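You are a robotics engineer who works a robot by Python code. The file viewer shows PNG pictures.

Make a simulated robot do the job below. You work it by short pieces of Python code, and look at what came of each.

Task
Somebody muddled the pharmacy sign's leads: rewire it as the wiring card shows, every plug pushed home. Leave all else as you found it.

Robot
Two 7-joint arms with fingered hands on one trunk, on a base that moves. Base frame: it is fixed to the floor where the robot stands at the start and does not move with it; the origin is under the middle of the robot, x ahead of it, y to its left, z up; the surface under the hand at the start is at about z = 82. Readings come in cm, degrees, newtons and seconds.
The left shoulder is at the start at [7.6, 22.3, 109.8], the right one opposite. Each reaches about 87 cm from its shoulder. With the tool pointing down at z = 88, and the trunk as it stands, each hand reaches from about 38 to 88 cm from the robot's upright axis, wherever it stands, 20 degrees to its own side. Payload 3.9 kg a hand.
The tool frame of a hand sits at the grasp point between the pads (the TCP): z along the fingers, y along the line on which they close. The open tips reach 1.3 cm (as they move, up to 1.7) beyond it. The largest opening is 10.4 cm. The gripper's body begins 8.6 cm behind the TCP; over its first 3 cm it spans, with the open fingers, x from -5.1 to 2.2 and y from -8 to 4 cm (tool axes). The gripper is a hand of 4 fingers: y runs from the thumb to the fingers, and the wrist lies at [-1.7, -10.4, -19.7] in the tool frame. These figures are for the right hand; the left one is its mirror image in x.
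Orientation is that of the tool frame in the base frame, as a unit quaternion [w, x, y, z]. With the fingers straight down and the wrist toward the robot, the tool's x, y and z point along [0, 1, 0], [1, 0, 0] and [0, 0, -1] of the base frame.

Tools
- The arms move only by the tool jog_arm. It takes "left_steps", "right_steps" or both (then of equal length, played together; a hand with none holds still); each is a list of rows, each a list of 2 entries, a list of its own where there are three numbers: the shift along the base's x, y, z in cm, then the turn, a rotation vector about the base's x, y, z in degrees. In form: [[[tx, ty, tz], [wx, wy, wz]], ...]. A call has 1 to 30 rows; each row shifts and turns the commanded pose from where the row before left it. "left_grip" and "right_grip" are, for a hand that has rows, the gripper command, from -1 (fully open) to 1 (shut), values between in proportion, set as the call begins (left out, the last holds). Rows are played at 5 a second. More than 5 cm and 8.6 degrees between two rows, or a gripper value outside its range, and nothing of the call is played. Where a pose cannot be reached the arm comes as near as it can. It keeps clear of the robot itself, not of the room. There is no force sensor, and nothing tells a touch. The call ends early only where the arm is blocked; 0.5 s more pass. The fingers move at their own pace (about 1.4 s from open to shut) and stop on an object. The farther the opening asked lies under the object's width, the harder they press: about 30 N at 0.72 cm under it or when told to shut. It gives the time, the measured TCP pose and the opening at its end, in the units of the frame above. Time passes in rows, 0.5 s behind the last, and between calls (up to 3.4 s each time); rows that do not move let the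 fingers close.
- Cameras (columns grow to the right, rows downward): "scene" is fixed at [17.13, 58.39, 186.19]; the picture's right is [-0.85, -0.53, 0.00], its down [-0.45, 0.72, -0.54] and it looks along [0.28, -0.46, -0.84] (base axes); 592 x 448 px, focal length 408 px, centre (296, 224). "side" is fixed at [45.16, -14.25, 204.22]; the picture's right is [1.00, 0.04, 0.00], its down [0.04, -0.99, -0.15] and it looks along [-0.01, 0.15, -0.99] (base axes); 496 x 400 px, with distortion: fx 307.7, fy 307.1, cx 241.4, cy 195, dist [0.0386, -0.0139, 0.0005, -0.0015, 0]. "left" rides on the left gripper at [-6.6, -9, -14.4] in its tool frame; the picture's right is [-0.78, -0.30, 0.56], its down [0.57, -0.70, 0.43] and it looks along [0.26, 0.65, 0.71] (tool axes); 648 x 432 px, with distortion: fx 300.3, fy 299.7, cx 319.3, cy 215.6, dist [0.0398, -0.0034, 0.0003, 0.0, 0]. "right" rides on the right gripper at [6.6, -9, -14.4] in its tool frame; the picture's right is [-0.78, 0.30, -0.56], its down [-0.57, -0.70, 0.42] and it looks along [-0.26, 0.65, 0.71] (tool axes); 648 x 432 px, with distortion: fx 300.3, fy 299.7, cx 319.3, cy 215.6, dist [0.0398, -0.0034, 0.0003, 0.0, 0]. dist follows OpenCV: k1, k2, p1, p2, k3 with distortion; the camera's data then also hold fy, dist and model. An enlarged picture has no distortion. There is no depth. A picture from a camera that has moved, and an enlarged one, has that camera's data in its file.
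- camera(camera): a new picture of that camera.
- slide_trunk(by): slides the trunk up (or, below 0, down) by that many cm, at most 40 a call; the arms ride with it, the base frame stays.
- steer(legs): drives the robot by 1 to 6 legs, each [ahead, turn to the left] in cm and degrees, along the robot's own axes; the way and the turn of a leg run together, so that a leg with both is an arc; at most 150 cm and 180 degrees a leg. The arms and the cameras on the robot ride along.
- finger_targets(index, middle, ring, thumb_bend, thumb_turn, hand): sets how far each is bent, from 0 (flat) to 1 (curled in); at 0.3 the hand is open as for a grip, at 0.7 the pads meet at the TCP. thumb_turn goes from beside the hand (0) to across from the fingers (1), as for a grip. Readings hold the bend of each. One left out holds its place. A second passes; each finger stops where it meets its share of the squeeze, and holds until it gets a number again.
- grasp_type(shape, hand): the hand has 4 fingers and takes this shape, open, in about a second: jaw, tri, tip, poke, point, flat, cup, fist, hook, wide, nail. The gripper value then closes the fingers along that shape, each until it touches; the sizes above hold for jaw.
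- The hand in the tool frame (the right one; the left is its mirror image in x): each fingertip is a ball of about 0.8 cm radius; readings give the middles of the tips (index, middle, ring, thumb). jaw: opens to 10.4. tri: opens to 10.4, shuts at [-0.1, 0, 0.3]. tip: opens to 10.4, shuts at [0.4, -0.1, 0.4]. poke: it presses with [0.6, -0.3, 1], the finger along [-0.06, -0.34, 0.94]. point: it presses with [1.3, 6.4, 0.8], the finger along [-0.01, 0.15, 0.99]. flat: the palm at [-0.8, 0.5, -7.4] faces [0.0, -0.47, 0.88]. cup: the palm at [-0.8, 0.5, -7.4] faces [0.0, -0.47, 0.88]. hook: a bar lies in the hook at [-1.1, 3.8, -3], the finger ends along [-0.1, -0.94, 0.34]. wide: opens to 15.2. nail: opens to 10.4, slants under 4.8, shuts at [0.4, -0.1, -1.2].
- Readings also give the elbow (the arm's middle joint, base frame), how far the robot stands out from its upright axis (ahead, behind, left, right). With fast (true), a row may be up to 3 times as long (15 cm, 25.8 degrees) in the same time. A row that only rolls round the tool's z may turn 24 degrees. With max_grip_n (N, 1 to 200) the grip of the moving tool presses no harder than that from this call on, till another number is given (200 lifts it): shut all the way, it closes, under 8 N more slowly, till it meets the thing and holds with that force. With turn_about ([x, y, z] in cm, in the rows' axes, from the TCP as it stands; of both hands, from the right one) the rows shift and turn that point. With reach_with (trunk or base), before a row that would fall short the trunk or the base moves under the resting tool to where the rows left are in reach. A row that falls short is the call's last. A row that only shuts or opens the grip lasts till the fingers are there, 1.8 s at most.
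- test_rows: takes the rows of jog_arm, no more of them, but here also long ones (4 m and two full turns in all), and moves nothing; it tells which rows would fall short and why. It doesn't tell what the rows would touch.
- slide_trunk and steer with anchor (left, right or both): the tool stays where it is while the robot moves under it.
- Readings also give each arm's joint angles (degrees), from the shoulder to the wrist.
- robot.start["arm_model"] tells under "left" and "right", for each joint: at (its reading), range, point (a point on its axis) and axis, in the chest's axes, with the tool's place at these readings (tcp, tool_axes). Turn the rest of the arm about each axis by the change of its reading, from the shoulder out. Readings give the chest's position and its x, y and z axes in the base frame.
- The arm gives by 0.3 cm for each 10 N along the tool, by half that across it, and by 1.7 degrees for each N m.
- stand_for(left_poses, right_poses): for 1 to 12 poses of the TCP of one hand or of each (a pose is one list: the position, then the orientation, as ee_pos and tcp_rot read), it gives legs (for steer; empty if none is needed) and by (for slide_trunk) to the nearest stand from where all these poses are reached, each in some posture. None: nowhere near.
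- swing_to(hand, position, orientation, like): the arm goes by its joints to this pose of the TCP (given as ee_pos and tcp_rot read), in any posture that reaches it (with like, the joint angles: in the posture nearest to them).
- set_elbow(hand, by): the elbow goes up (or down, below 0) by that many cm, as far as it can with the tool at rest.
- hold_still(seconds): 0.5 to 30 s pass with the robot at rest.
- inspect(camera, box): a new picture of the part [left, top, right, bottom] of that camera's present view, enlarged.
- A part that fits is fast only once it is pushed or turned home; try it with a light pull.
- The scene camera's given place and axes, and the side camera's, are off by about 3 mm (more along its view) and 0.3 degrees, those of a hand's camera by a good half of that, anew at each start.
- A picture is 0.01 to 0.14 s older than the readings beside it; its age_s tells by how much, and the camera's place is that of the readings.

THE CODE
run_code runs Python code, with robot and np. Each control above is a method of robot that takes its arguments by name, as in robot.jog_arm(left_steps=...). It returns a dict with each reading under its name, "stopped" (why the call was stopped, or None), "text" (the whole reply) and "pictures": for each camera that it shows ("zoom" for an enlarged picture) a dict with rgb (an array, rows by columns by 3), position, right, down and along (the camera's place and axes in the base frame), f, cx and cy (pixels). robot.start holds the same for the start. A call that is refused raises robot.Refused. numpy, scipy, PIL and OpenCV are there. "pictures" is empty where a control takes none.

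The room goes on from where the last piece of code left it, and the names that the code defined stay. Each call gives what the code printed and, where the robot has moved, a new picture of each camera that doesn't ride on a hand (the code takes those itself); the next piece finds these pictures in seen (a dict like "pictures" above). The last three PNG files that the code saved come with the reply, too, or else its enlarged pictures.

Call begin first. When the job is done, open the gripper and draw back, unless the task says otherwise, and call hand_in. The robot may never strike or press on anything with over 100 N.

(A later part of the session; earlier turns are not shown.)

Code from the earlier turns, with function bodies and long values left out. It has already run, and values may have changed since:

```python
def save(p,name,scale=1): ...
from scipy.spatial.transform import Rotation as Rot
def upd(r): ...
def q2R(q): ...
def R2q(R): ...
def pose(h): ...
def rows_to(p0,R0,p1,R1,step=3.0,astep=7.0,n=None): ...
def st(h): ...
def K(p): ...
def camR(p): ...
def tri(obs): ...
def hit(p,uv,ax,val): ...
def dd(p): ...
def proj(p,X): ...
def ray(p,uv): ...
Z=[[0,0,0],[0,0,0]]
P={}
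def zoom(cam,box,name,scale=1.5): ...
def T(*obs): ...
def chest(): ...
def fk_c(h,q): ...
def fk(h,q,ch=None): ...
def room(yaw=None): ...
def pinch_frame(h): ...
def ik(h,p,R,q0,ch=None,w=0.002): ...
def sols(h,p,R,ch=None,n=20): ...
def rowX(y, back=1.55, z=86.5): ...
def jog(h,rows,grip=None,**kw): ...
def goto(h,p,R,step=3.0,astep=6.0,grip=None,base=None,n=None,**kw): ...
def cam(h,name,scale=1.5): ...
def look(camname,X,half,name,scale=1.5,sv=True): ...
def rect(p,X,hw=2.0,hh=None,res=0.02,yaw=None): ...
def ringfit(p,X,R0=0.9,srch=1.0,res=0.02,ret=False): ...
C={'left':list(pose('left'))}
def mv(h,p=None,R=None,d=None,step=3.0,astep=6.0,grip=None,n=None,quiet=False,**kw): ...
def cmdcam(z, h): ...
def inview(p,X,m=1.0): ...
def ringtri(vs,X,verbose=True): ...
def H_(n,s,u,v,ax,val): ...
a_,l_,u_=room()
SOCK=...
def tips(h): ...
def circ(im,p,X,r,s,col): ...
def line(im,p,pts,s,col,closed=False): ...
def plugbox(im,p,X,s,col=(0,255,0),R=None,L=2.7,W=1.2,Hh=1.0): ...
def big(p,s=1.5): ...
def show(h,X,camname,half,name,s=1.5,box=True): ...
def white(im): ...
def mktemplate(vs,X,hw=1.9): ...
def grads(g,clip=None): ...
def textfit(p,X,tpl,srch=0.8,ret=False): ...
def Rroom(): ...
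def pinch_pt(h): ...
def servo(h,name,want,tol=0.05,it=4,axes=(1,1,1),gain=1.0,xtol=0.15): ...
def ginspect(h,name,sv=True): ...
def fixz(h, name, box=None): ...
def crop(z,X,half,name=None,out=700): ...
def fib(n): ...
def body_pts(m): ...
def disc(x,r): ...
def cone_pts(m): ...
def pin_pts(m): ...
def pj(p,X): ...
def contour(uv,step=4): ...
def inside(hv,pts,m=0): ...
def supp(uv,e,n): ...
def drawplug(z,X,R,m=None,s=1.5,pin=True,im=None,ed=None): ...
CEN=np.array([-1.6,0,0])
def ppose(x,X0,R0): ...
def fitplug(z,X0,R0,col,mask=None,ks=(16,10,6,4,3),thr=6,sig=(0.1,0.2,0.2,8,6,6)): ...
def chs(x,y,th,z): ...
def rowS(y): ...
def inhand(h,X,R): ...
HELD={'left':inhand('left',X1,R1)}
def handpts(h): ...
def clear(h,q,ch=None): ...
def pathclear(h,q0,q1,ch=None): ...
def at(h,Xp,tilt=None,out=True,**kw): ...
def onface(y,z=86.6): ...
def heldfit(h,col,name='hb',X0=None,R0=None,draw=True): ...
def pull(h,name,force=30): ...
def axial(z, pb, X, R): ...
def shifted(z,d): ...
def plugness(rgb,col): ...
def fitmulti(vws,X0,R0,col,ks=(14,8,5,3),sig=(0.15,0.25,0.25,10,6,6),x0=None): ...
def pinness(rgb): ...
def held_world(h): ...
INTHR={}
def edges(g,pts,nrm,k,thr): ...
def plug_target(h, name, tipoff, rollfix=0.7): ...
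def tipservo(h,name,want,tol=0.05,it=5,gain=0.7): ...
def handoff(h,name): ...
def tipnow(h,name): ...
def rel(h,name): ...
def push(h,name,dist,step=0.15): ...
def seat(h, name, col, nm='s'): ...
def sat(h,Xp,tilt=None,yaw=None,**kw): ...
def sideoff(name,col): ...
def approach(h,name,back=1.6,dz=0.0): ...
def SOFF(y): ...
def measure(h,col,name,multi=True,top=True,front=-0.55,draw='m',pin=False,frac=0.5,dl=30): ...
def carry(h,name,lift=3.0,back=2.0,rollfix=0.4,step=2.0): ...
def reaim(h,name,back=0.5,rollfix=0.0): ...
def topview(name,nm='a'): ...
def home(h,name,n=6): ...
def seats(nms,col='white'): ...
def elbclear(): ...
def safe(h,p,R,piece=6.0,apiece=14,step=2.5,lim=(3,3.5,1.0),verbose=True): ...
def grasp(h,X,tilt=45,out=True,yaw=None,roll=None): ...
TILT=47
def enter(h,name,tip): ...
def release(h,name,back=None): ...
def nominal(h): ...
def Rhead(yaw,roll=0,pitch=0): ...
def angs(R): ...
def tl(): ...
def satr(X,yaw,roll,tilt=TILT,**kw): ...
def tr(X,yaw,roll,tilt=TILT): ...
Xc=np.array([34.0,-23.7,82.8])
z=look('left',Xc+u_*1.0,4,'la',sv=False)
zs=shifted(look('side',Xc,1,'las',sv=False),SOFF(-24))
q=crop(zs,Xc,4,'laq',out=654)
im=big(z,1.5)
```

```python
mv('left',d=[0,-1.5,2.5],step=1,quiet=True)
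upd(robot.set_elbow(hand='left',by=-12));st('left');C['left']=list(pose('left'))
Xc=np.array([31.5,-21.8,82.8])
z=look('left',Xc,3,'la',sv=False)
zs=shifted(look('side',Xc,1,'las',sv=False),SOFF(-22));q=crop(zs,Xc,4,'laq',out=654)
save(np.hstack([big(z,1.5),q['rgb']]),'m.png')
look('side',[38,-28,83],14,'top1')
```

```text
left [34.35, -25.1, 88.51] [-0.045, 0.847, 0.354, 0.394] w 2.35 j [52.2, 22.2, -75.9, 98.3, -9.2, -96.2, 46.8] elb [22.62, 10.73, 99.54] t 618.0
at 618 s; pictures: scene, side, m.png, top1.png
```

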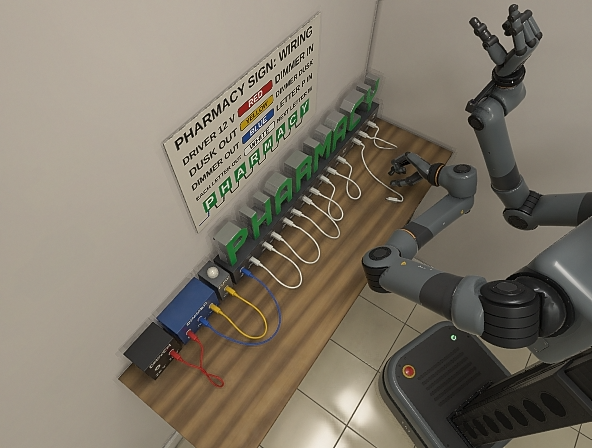

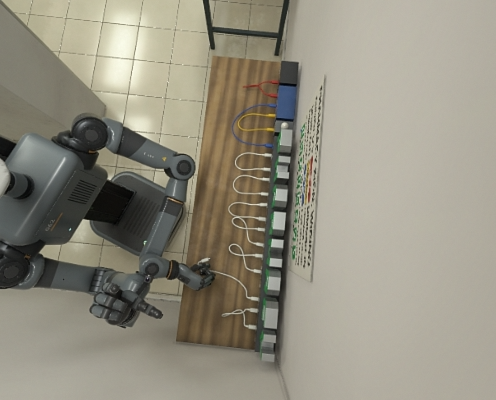

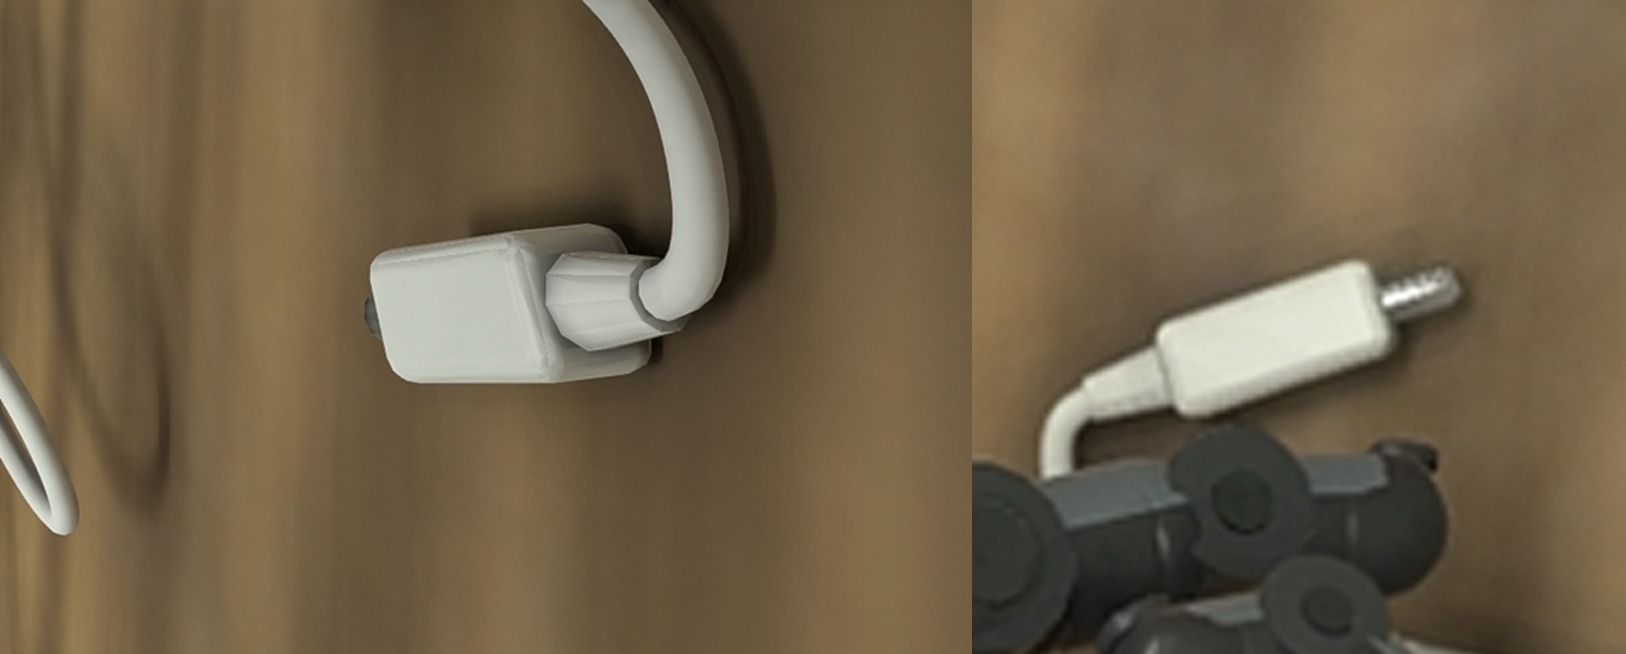

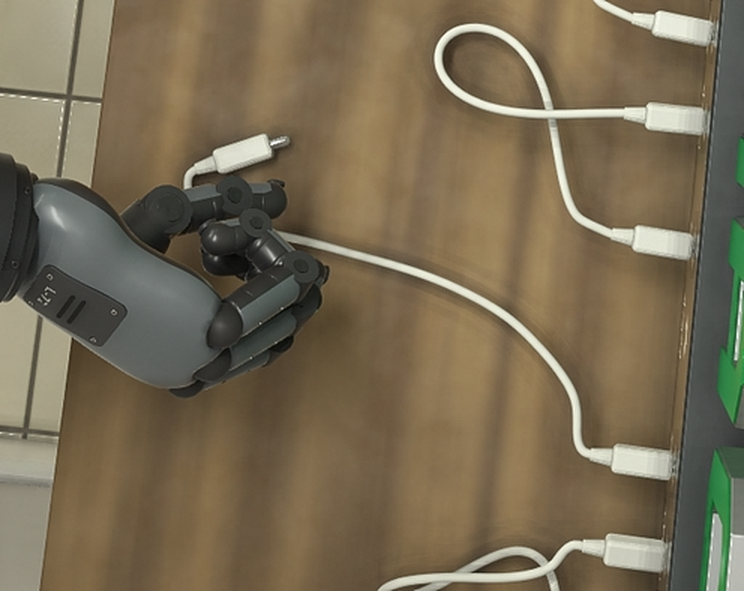

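```python
Xf=hit(P['laq'],(1382-972,302),2,82.8);Xr=hit(P['laq'],(1167-972,372),2,82.8);d=Xf-Xr;hd=np.degrees(np.arctan2(d[1],d[0]));print(Xf,Xr,np.linalg.norm(d),hd)
aH,lH,_=room(hd)
satr(Xf-aH*1.6+u_*5,hd,1.5,step=1.5)
satr(Xf-aH*1.6+u_*2.8,hd,1.5,step=1.0);tl()
z=look('left',Xf-aH*1.6+u_*1.0,3.5,'la',sv=False)
g=plugness(z['rgb'],'white');INTHR.clear()
rs=[fitmulti([(z,g,lambda z,pb,X,R:axial(z,pb,X,R)<50,5,1.0)],Xf+np.array(d0),Rhead(hd),'white',ks=(20,14,8,5,3),sig=(0.1,0.3,0.2,3,1,4)) for d0 in([0,0,0],[0,0,0.1],[0,0,-0.1],[0,0.15,0],[0,-0.15,0])]
for r in rs: print(r[0],angs(r[1]),round(r[4]))
XA2,RA2=max(rs,key=lambda r:r[4])[:2]
im=drawplug(z,XA2,RA2)
for t in tips('left')[[0,3]]: circ(im,z,t,0.8,1.5,(255,255,0))
zs=shifted(look('side',Xc,1,'las',sv=False),SOFF(-22));q=crop(zs,Xc,4,'laq',out=654)
save(np.hstack([im,drawplug(q,XA2,RA2,s=1)]),'m.png')
```

```text
[ 32.49 -21.46  82.8 ] [ 29.92 -22.41  82.8 ] 2.7453727260546454 20.296400219576313
 safe left [ 30.84 -22.14  88.34] elb [22.87, 15.75, 99.48] j [ 48.  31. -79. 113. -12. -93.  43.] clear [26.46 22.41  4.77]
 safe left [ 30.99 -22.16  85.95] elb [22.27, 15.83, 98.7] j [ 47.  31. -80. 110. -14. -91.  45.] clear [26.53 22.32  2.47]
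[[ 31.74 -23.98  85.37]
 [ 30.23 -20.5   85.37]] [ 30.95 -22.17  85.44] [-0.85, 1.81, 0.45] [-0.05, -1.89, 0.29] 2.35
[ 32.55 -21.54  82.74] [-0.35  0.75 19.33] 141
[ 32.55 -21.54  82.74] [-0.64  0.94 19.32] 142
[ 32.56 -21.54  82.74] [-0.41  0.54 19.3 ] 142
[ 32.57 -21.55  82.73] [-0.6   0.96 18.94] 142
[ 32.56 -21.54  82.73] [-0.92  0.87 19.46] 138
at 620 s; pictures: scene, side, m.png
```

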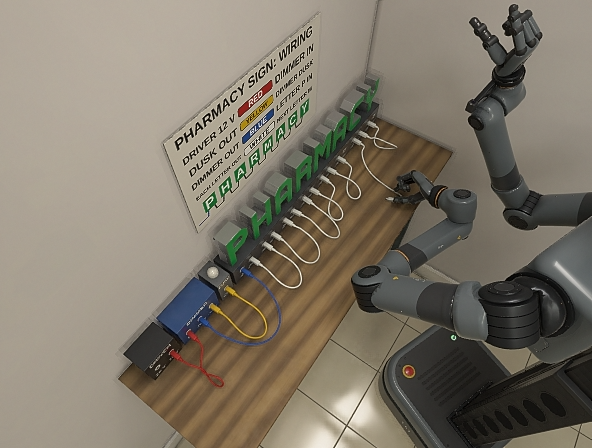

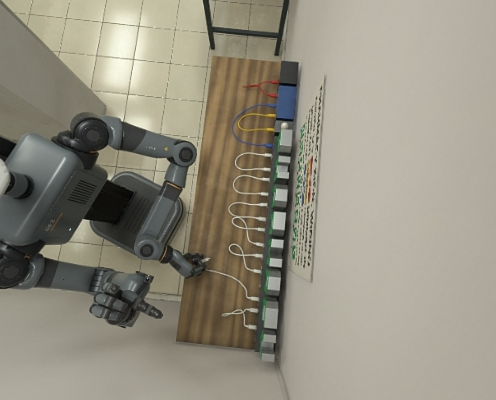

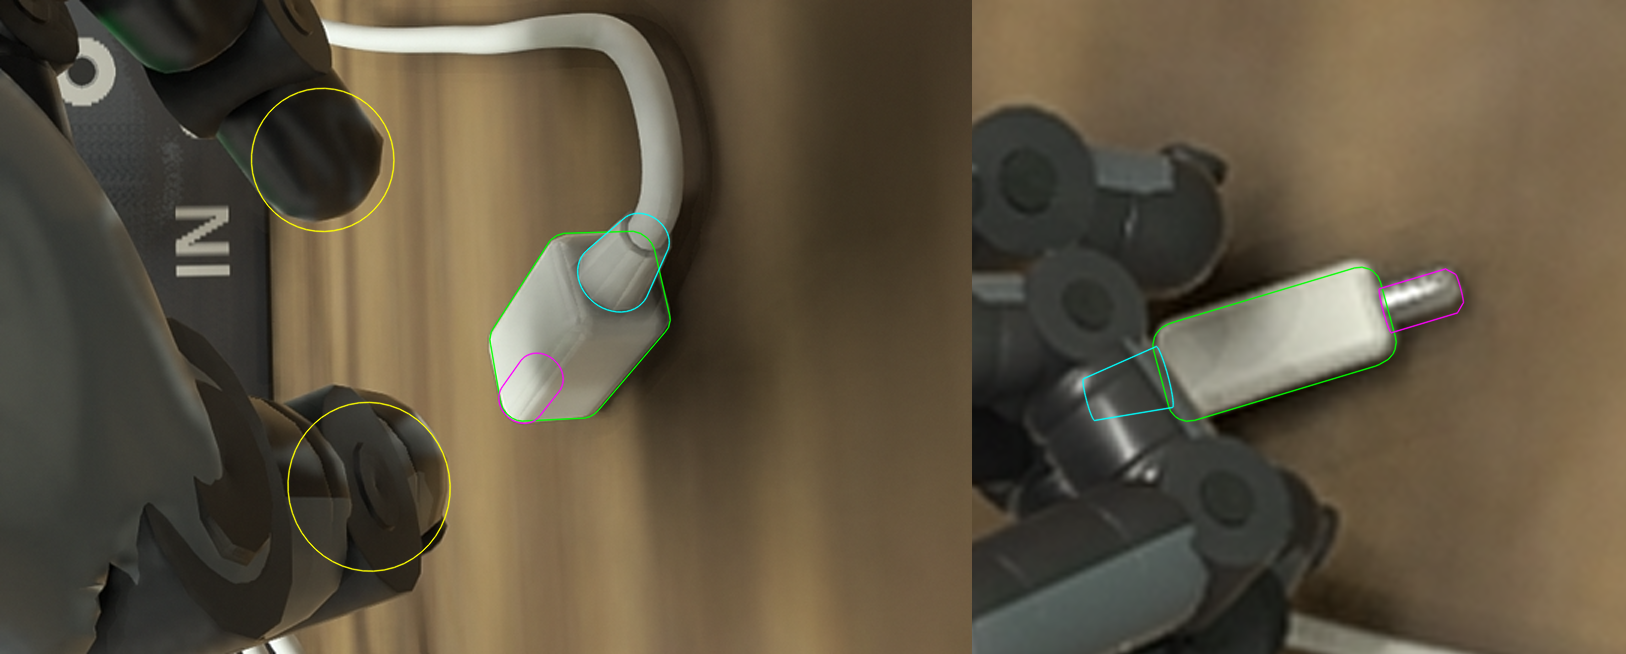

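```python
hd=19.5;aH,lH,_=room(hd)
Xp=XA2-aH*1.6;Xp[2]=83.5
off=pinch_pt('left')-(C['left'][0]+C['left'][1]@pinch_frame('left')[0]);print('off',off)
p,R=grasp('left',Xp-off,TILT,True,hd,roll=0);mv('left',p,R,step=0.5,quiet=True);tl()
Xp[2]=83.0
for k in range(3):
    e=Xp-pinch_pt('left')
    if abs(e[2])<0.09 and np.linalg.norm(e[:2])<0.2: break
    mv('left',d=e*0.8,step=0.15,quiet=True);tl()
r=upd(robot.jog_arm(left_steps=[Z],left_grip=1.0,max_grip_n=12));r=upd(robot.jog_arm(left_steps=[Z]));tl()
z=look('left',Xp,3,'lb',sv=False)
im=drawplug(z,XA2,RA2)
for t in tips('left')[[0,3]]: circ(im,z,t,0.8,1.5,(255,255,0))
zs=shifted(look('side',Xc,1,'las',sv=False),SOFF(-22));q=crop(zs,Xc,4,'laq',out=654)
save(np.hstack([im,drawplug(q,XA2,RA2,s=1)]),'m.png')
```

```text
off [-0.04 -0.16 -0.16]
[[ 31.7  -24.02  83.56]
 [ 30.26 -20.52  83.47]] [ 30.95 -22.2   83.58] [-0.85, 1.81, 0.45] [-0.05, -1.89, 0.29] 2.35
[[ 31.85 -23.72  83.05]
 [ 30.41 -20.22  82.96]] [ 31.1  -21.9   83.07] [-0.85, 1.81, 0.45] [-0.05, -1.89, 0.29] 2.35
[[ 31.42 -22.95  82.97]
 [ 30.78 -20.69  83.43]] [ 31.1  -21.9   83.07] [-0.78, 0.93, 0.37] [0.26, -1.21, 0.13] 0.94
at 625 s; pictures: scene, side, m.png
```

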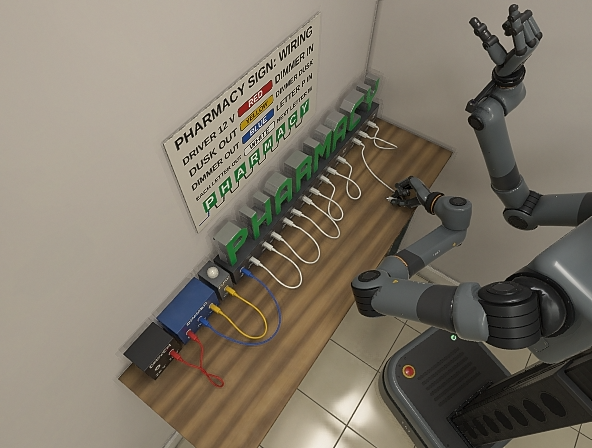

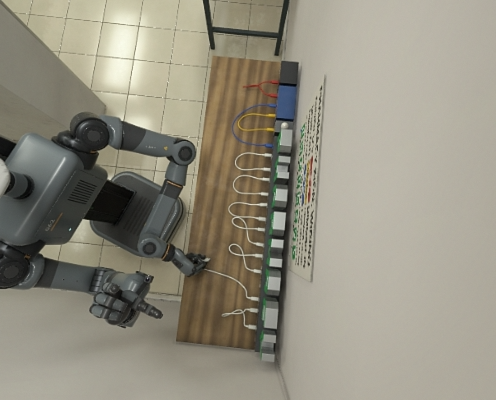

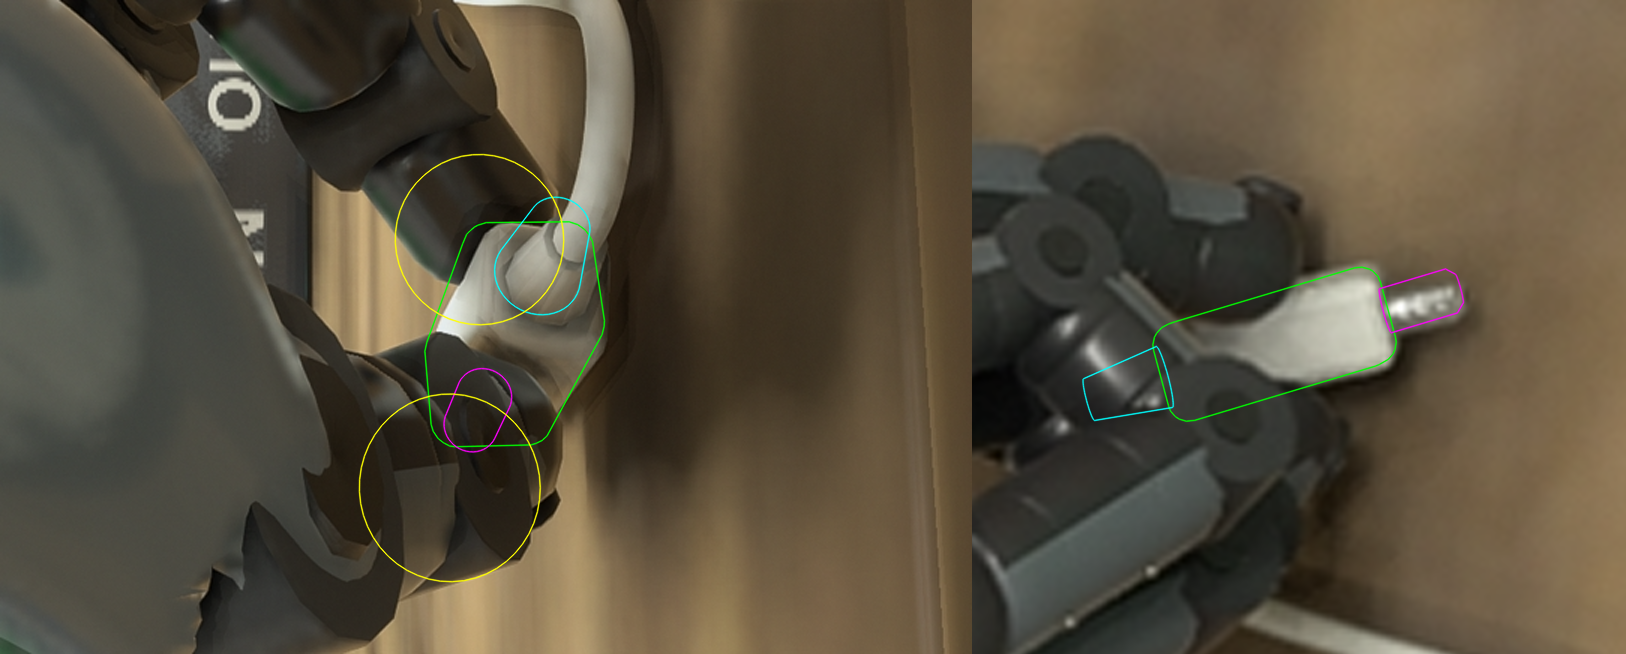

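```python
mv('left',d=[0.6,-0.4,1.0],step=0.25,quiet=True);tl()
HELD['left']=inhand('left',pinch_pt('left')+aH*1.55-u_*0.25,Rhead(16,15))
t,ang=measure('left','white',None)
print(angs(held_world('left')[1]),np.array(room(hd))@(held_world('left')[0]-pinch_pt('left')))
```

```text
[[ 31.94 -23.3   84.06]
 [ 31.29 -21.11  84.37]] [ 31.62 -22.25  84.16] [-0.78, 0.93, 0.37] [0.12, -1.19, 0.21] 0.99
  measure left text 0 [0. 0. 0.] shift [ 0.12 -0.13  0.09 -2.14  0.22 -1.92] n [38, 47] scores [82, 81, 74, 73, 67, 64] 
     roll/pitch/yaw [13.04  0.89 17.47] tip-socket [ 0.86  0.27 -0.01] tip-pinch [ 2.42  0.69 -0.2 ]
[13.04  0.89 14.07] [ 1.6  -0.22 -0.18]
at 626 s; pictures: scene, side, m.png
```

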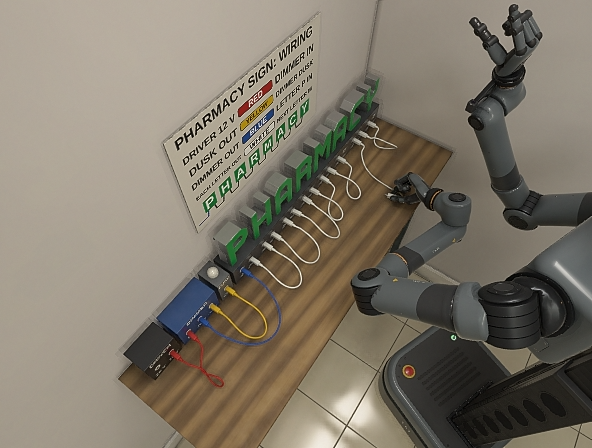

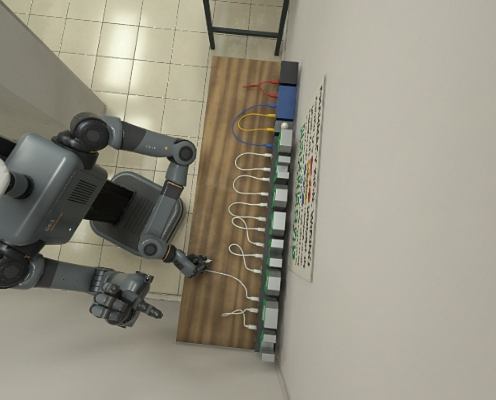

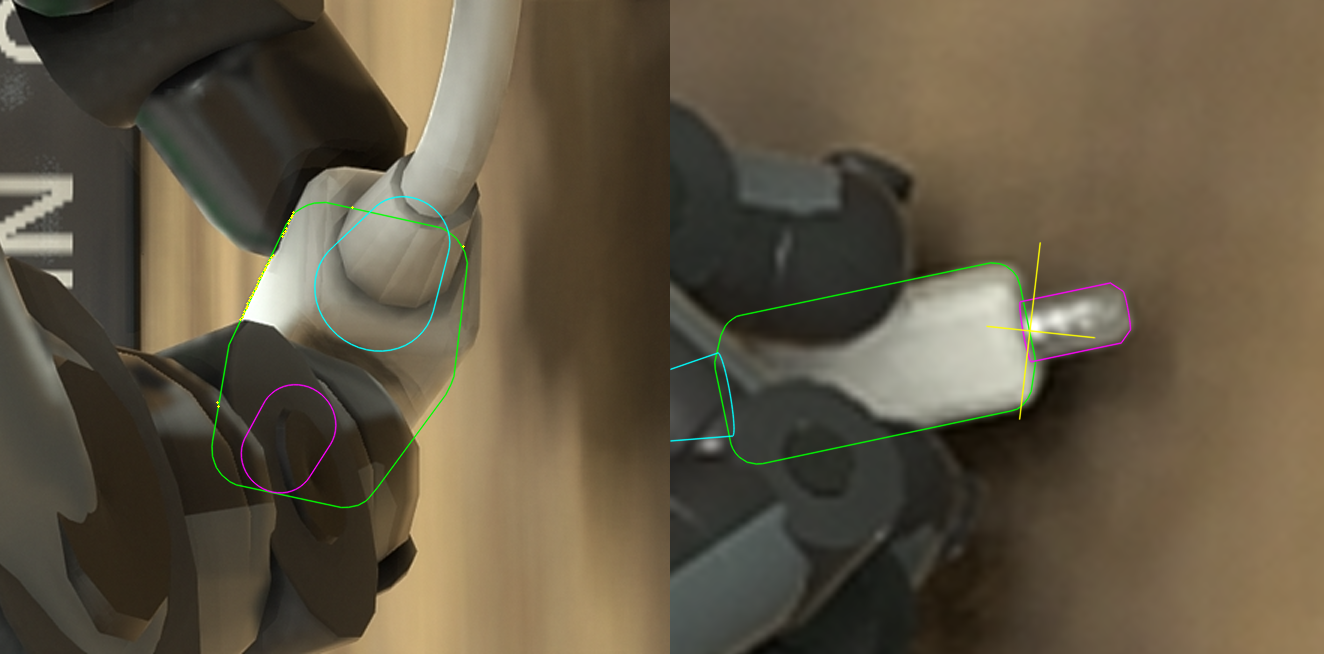

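```python
satr([33,-26,86.5],10,-2,step=1.0);tl()
satr([33,-31.5,87.5],0,-5,step=1.0);tl()
satr([39,-30,88.3],0,-5,step=1.2);tl()
X=SOCK['A2OUT']-a_*7+u_*1.5;satr(X,0,-5,step=1.2);tl()
look('side',[42,-30,83],13,'top1');cam('left','l1',1.3)
t,ang=measure('left','white',None)
```

```text
safe left [ 32.87 -26.11  86.85] elb [23.67, 16.34, 100.23] j [ 50.  33. -80. 107. -14. -76.  44.] clear [24.69 20.49  3.21]
[[ 32.98 -27.24  86.28]
 [ 32.59 -25.08  86.37]] [ 32.84 -26.15  86.34] [-0.78, 0.93, 0.37] [-0.09, -1.15, 0.21] 0.99
 safe left [ 32.87 -31.62  87.93] elb [24.05, 14.13, 101.38] j [ 53.  31. -80. 102. -14. -64.  44.] clear [24.79 16.79  3.97]
[[ 32.78 -32.78  87.42]
 [ 32.9  -30.5   87.5 ]] [ 32.83 -31.68  87.42] [-0.78, 0.93, 0.37] [0.09, -1.17, 0.23] 0.98
 safe left [ 38.74 -30.07  88.91] elb [25.09, 16.45, 103.36] j [ 54.  36. -77.  99. -10. -55.  43.] clear [18.94 18.75  5.05]
[[ 38.65 -31.23  88.4 ]
 [ 38.77 -28.96  88.48]] [ 38.7  -30.13  88.4 ] [-0.78, 0.93, 0.37] [0.09, -1.17, 0.23] 0.98
 safe left [ 45.55 -28.57  88.6 ] elb [25.73, 17.23, 104.26] j [ 56.  39. -76.  91.  -8. -45.  43.] clear [12.51 20.55  4.73]
[[ 45.46 -29.73  88.09]
 [ 45.59 -27.46  88.16]] [ 45.51 -28.63  88.09] [-0.78, 0.93, 0.37] [0.09, -1.17, 0.24] 0.9
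  measure left text 0 [0. 0. 0.] shift [-0.06 -0.07 -0.12 -1.82  0.12  2.62] n [84, 49] scores [132, 126, 126, 122, 118, 118] 
     roll/pitch/yaw [6.19 0.99 0.56] tip-socket [ 0.9   0.01 -0.02] tip-pinch [ 2.46 -0.13 -0.31]
at 633 s; pictures: scene, side, top1.png, l1.png, m.png
```

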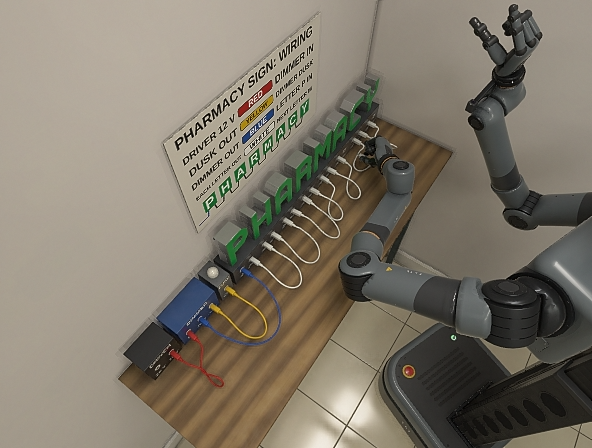

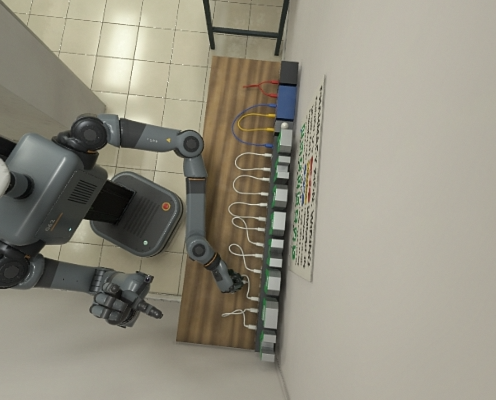

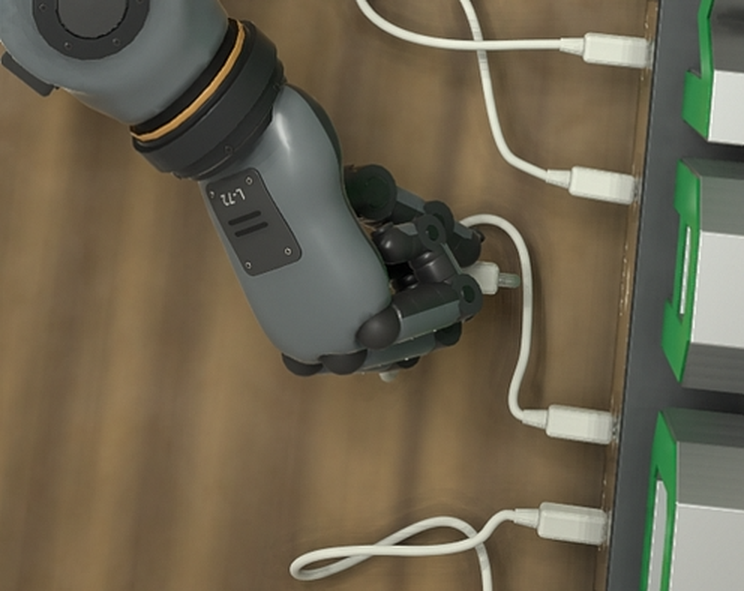

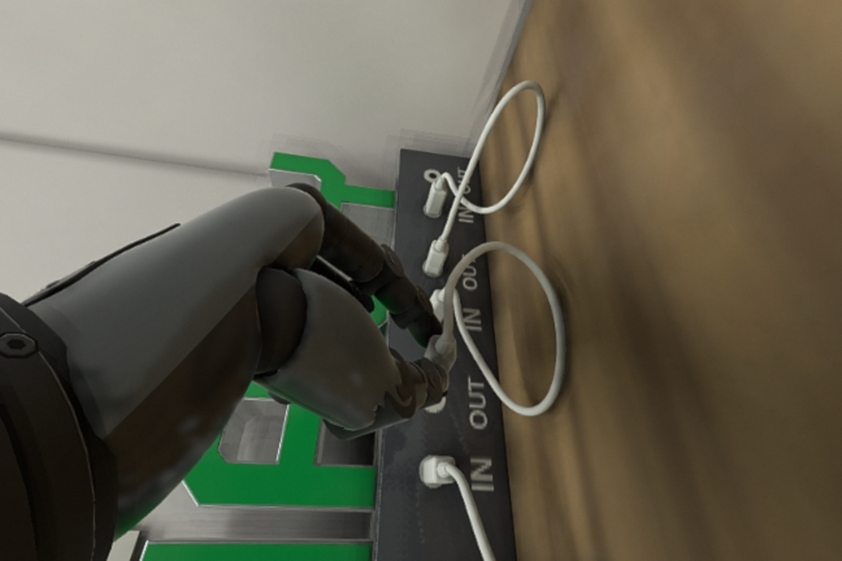

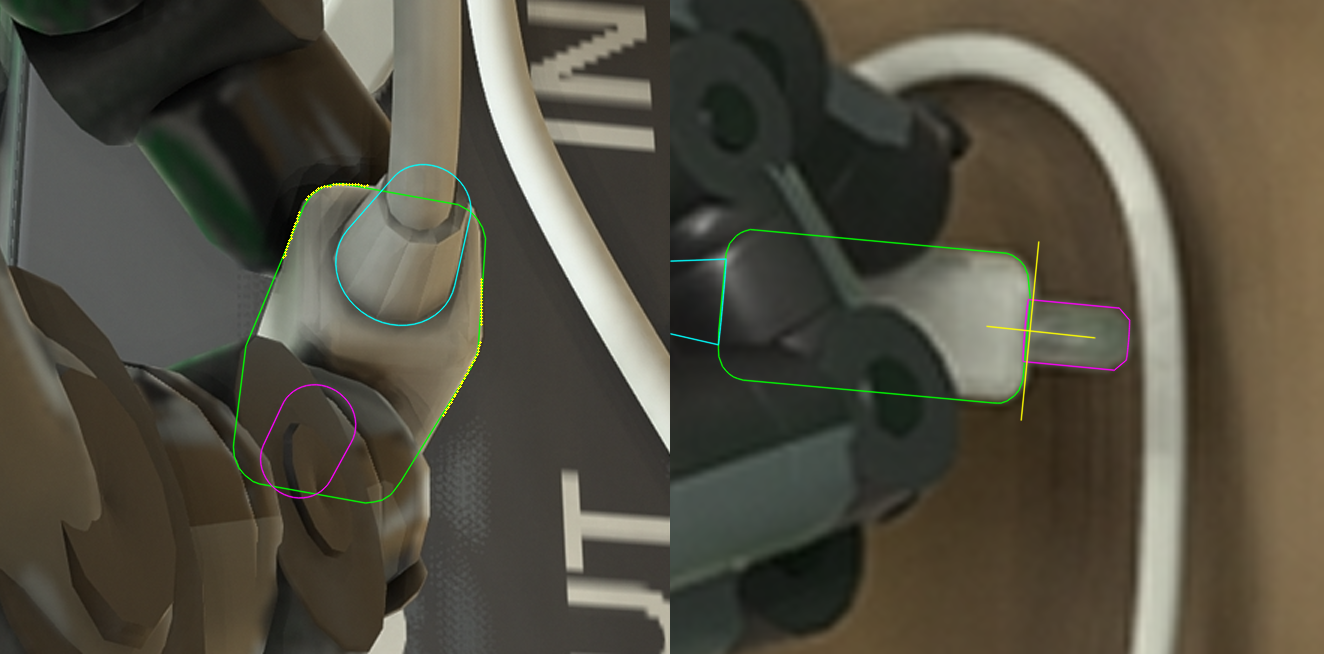

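```python
p,R=plug_target('left','A2OUT',[-2.2,0,0.6],0.3);safe('left',p,R,step=0.8,lim=(3,4,0))
p,R=plug_target('left','A2OUT',[-0.9,0,0.0],0.0);safe('left',p,R,step=0.6,lim=(3,4,0))
t,ang=measure('left','white','A2OUT')
reaim('left','A2OUT')
t,ang=measure('left','white','A2OUT');tl()
```

```text
safe left [ 47.85 -28.72  87.99] elb [25.18, 17.11, 103.39] j [ 54.  38. -74.  86. -13. -39.  45.] clear [10.34 20.78  4.04]
 safe left [ 49.1  -28.77  87.34] elb [25.18, 16.53, 103.41] j [ 54.  37. -74.  82. -13. -36.  46.] clear [ 9.02 20.77  3.45]
  measure left text 2.33 [ 0.    0.02 -0.09] shift [ 0.05  0.1   0.04 -4.81  3.62 -2.68] n [118, 46] scores [162, 151, 149, 147, 142, 142] 
     roll/pitch/yaw [-0.5   3.18 -2.8 ] tip-socket [-1.   -0.1  -0.22] tip-pinch [ 2.51 -0.19 -0.36]
  measure left text 2.27 [-0.   -0.    0.07] shift [-0.21  0.12  0.08 -3.83  1.95  0.01] n [10, 47] scores [50, 49, 49, 49, 48, 48] 
     roll/pitch/yaw [-4.09  2.26 -0.17] tip-socket [-0.76  0.08  0.2 ] tip-pinch [ 2.32  0.05 -0.25]
[[ 49.49 -30.    87.01]
 [ 49.4  -27.72  86.87]] [ 49.5  -28.89  86.98] [-0.78, 0.93, 0.37] [-0.1, -1.24, 0.23] 0.96
at 637 s; pictures: scene, side, m.png
```

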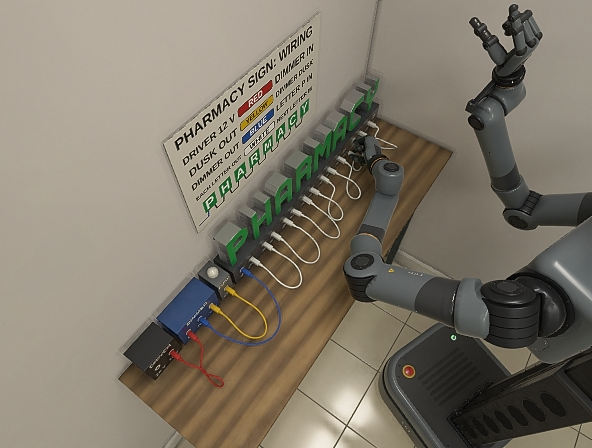

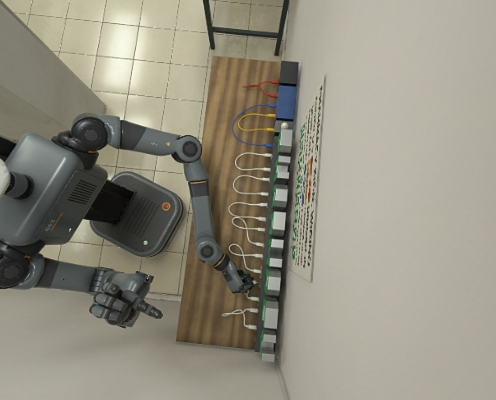

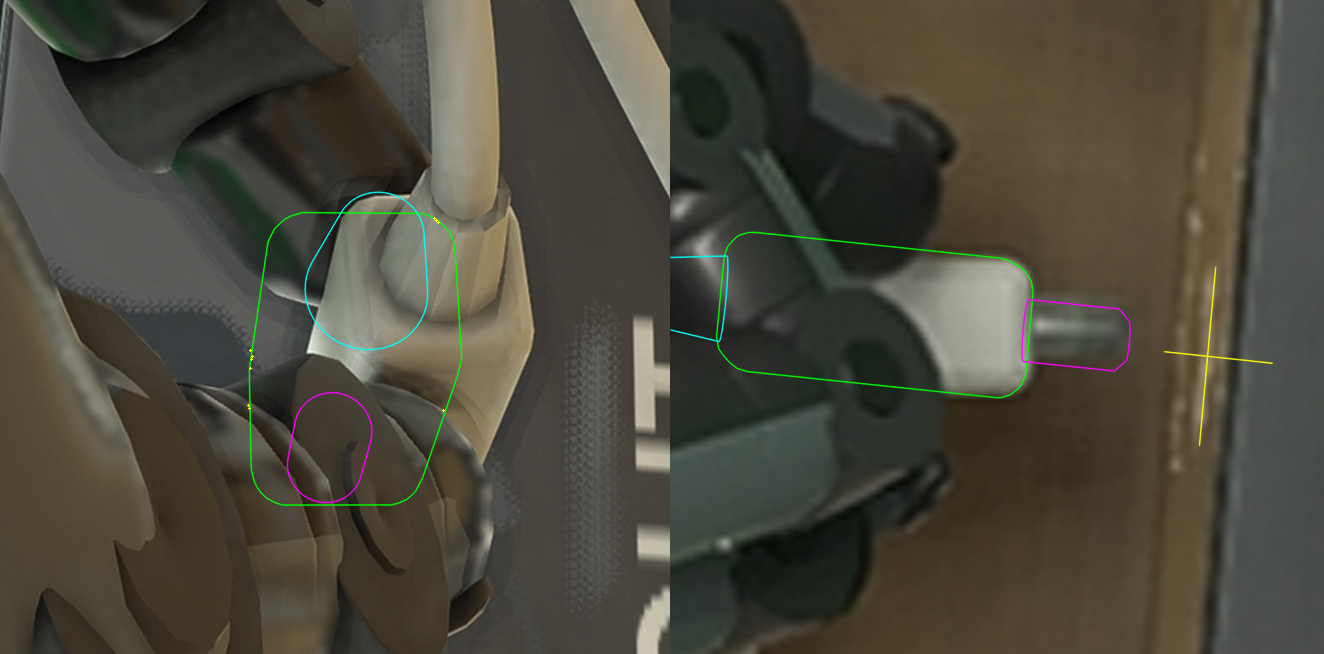

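```python
def remeasure(h,name,offs):
    H0=HELD[h];Xw,Rw=held_world(h);out=[]
    for dz,pit,ro in offs:
        Rn=Rot.from_rotvec(l_*np.radians(pit)).as_matrix()@Rot.from_rotvec(a_*np.radians(ro)).as_matrix()@Rw
        c=Xw+Rw@CEN+u_*dz;HELD[h]=inhand(h,c-Rn@CEN,Rn)
        measure(h,'white',name,multi=False,draw='m%d'%len(out));out.append(HELD[h])
    return out
o=remeasure('left','A2OUT',[(-0.3,-3,0),(-0.3,-8,0),(-0.2,-12,0)]);tl()
```

```text
measure left text 2.35 [0.   0.   0.07] shift [ 0.07 -0.09 -0.07  4.28  0.17  2.02] n [92, 47] scores [136] 
     roll/pitch/yaw [ 0.2  -0.63  1.79] tip-socket [-0.69  0.09 -0.04] tip-pinch [ 2.39  0.05 -0.49]
  measure left text 2.26 [0.   0.   0.07] shift [ 0.06 -0.08  0.    2.9   1.53  1.93] n [59, 42] scores [100] 
     roll/pitch/yaw [-1.13 -4.24  1.5 ] tip-socket [-0.7   0.08  0.19] tip-pinch [ 2.37  0.04 -0.26]
  measure left text 2.36 [0.   0.   0.07] shift [ 0.03 -0.07 -0.03  3.55  0.05  1.95] n [43, 38] scores [77] 
     roll/pitch/yaw [-0.45 -9.72  1.17] tip-socket [-0.76  0.08  0.5 ] tip-pinch [2.31 0.04 0.05]
[[ 49.49 -30.    87.01]
 [ 49.4  -27.72  86.87]] [ 49.5  -28.89  86.98] [-0.78, 0.93, 0.37] [-0.1, -1.24, 0.23] 0.96
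at 638 s; pictures: m0.png, m1.png, m2.png
```

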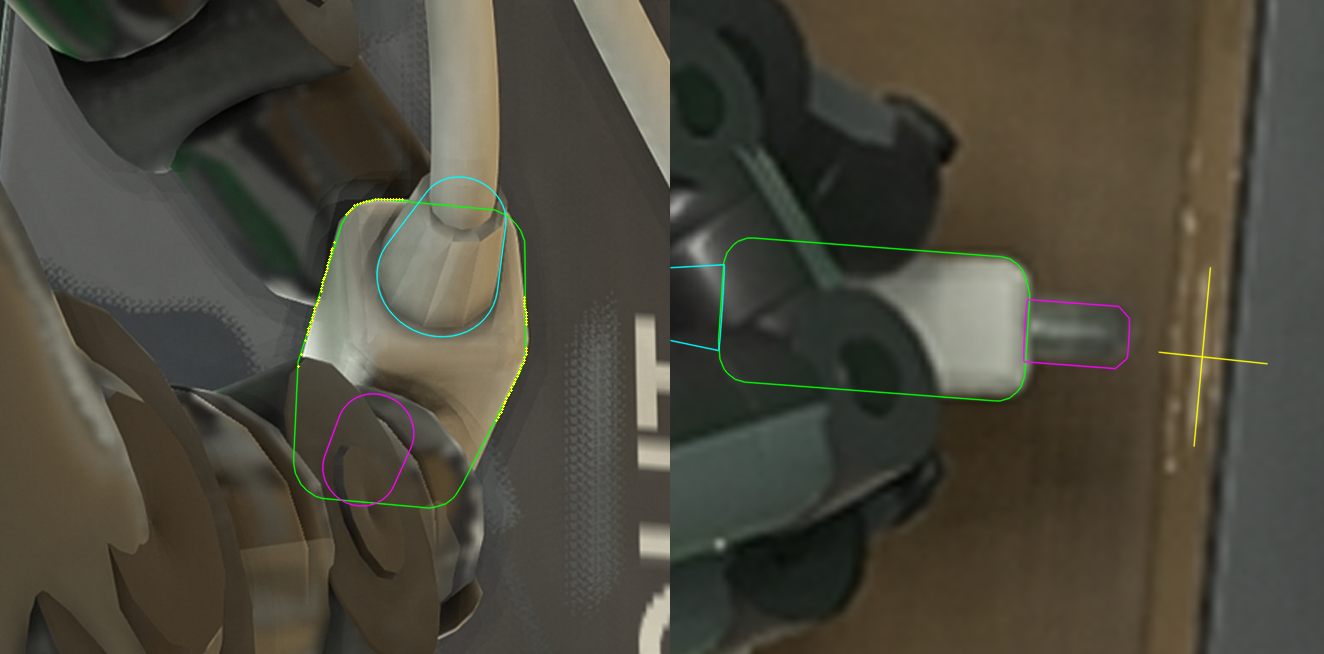

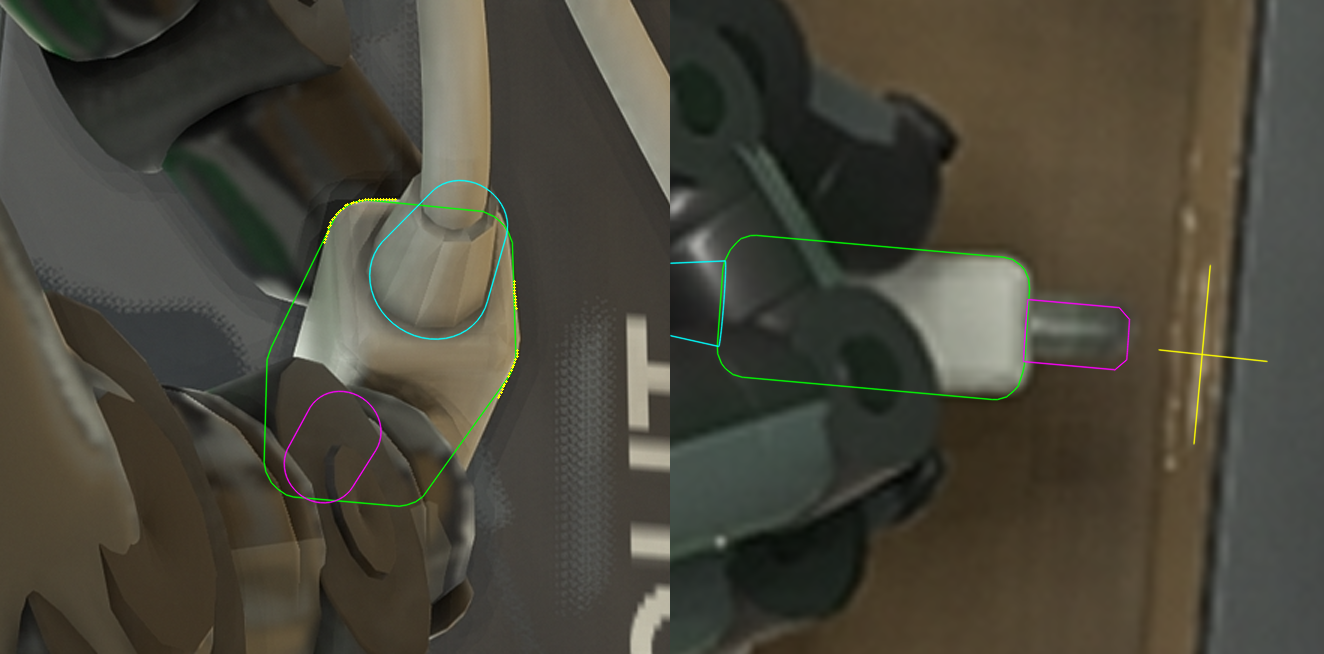

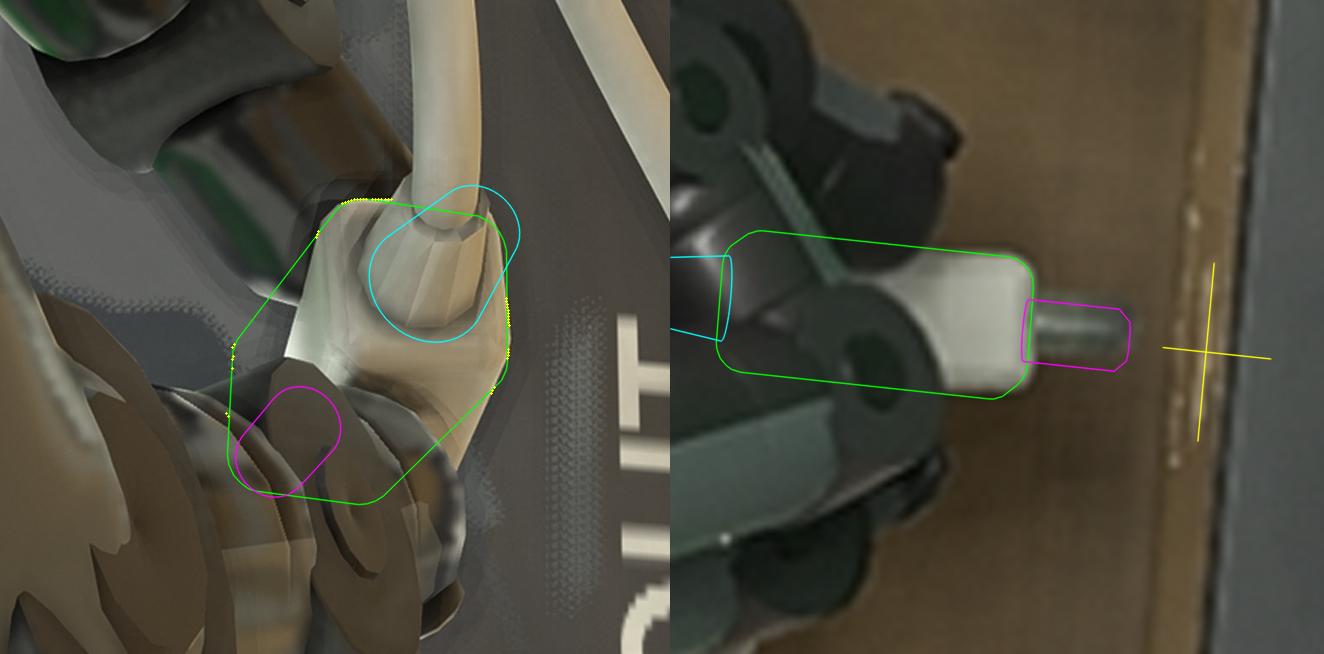

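```python
HELD['left']=o[0];t=np.array([-0.69,0.09,-0.04])
ok=enter('left','A2OUT',t);tl()
if ok:
    push('left','A2OUT',0.35);t,ang=measure('left','white','A2OUT');tl()
```

```text
push 0.55 tip [ 0.11  0.11 -0.12] 2.39 lag [-0.38 -0.1   0.03] w 0.96 [-0.78, 0.93, 0.37] [-0.1, -1.23, 0.21]
  measure left text 2.28 [ 0.01  0.08 -0.02] shift [ 0.06 -0.17  0.15 -2.59  0.55  0.17] n [129, 47] scores [172, 167, 165, 162, 155, 128] 
     roll/pitch/yaw [-2.42 -0.03  1.83] tip-socket [ 0.18 -0.05 -0.  ] tip-pinch [ 2.45 -0.12 -0.37]
  entered True
[[ 50.28 -30.1   87.02]
 [ 50.19 -27.83  86.89]] [ 50.3  -28.99  86.99] [-0.78, 0.93, 0.37] [-0.1, -1.23, 0.21] 0.96
  push 0.35 tip [0.38 0.05 0.03] 2.21 lag [-0.53 -0.09  0.1 ] w 0.92 [-0.78, 0.93, 0.37] [0.01, -1.18, 0.19]
  measure left text 2.28 [ 0.01  0.17 -0.07] shift [-0.07 -0.09  0.07  1.99  3.27 -0.4 ] n [124, 49] scores [172, 169, 165, 157, 143, 142] 
     roll/pitch/yaw [-0.34  3.18  1.49] tip-socket [ 0.3  -0.06 -0.05] tip-pinch [ 2.37 -0.23 -0.44]
[[ 50.48 -30.1   87.09]
 [ 50.45 -27.84  87.07]] [ 50.5  -28.99  87.06] [-0.78, 0.93, 0.37] [0.01, -1.18, 0.19] 0.92
at 640 s; pictures: scene, side, m.png
```

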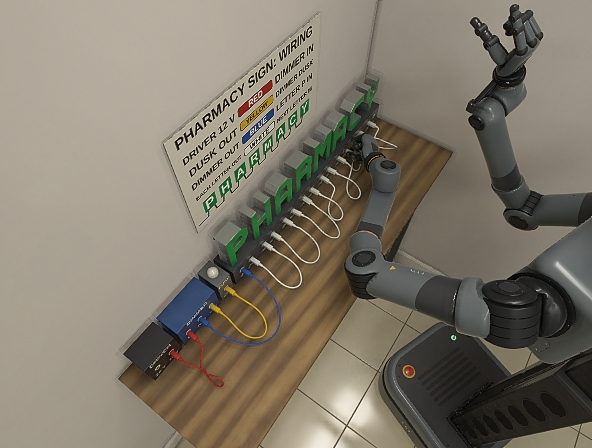

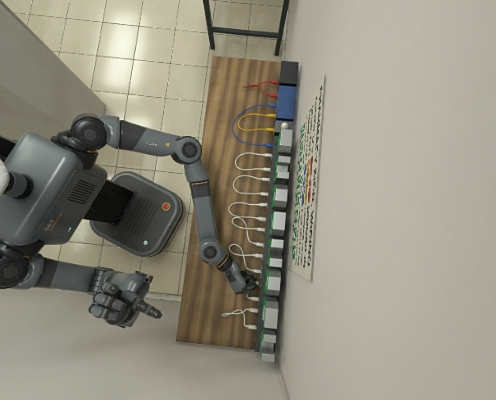

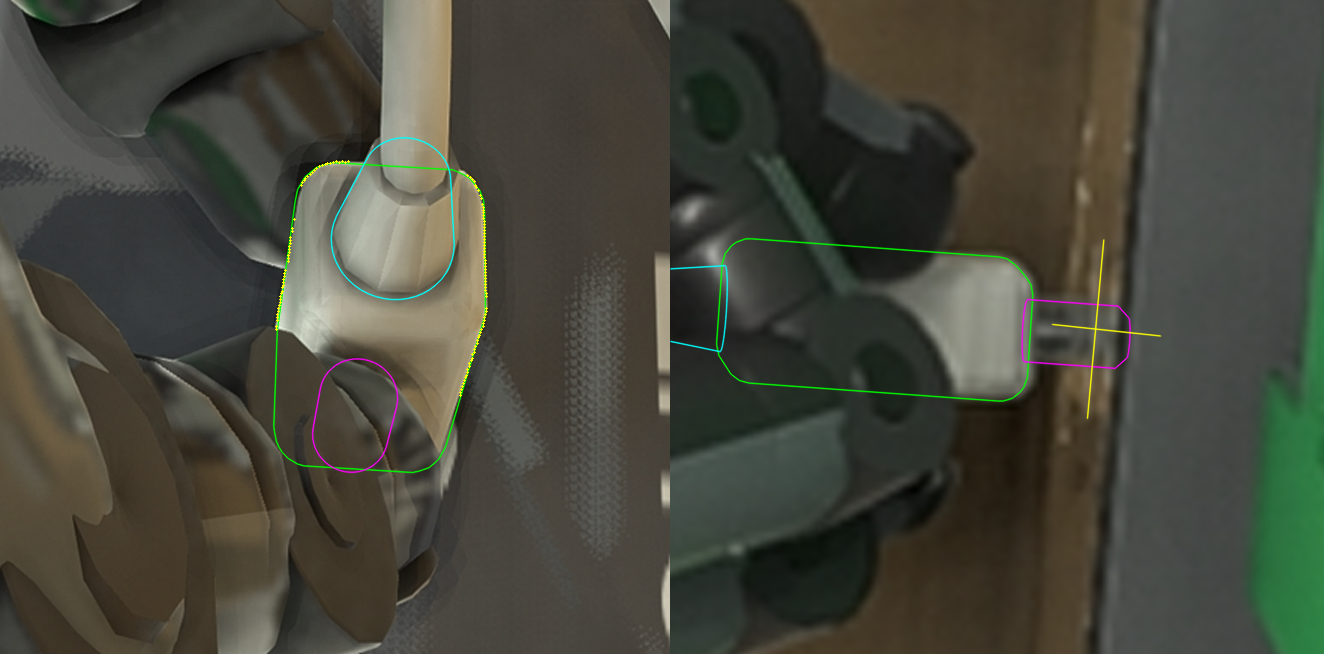

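```python
mv('left',d=-u_*0.2,step=0.1,quiet=True)
r=upd(robot.jog_arm(left_steps=[Z],left_grip=1.0,max_grip_n=16))
push('left','A2OUT',0.3);t,ang=measure('left','white','A2OUT');tl()
if abs(ang[1:]).max()<5:
    push('left','A2OUT',0.3);t,ang=measure('left','white','A2OUT');tl()
```

```text
push 0.3 tip [ 0.46 -0.22 -0.33] 2.22 lag [-0.67 -0.24  0.08] w 0.89 [-0.78, 0.93, 0.37] [0.11, -1.16, 0.28]
  measure left text 2.22 [ 0.01  0.17 -0.13] shift [-0.04  0.11  0.14  2.93 -1.92  1.31] n [102, 49] scores [149, 138, 138, 137, 135, 134] 
     roll/pitch/yaw [2.46 1.28 2.73] tip-socket [ 0.42 -0.05 -0.11] tip-pinch [ 2.33 -0.06 -0.22]
[[ 50.63 -30.26  86.87]
 [ 50.73 -27.99  86.87]] [ 50.65 -29.15  86.84] [-0.78, 0.93, 0.37] [0.11, -1.16, 0.28] 0.89
  push 0.3 tip [ 0.55 -0.29  0.13] 2.17 lag [-0.83 -0.38  0.31] w 0.91 [-0.81, 0.96, 0.17] [0.11, -1.16, 0.28]
  measure left text 2.1 [ 0.    0.06 -0.13] shift [-0.07  0.25 -0.13 -0.51  0.67  0.11] n [122, 48] scores [166, 164, 162, 161, 131, 130] 
     roll/pitch/yaw [1.98 1.98 2.83] tip-socket [ 0.48 -0.04 -0.03] tip-pinch [ 2.26  0.19 -0.38]
[[ 50.59 -30.43  87.22]
 [ 50.86 -28.14  87.1 ]] [ 50.78 -29.3   87.07] [-0.81, 0.96, 0.17] [0.11, -1.16, 0.28] 0.91
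at 643 s; pictures: scene, side, m.png
```

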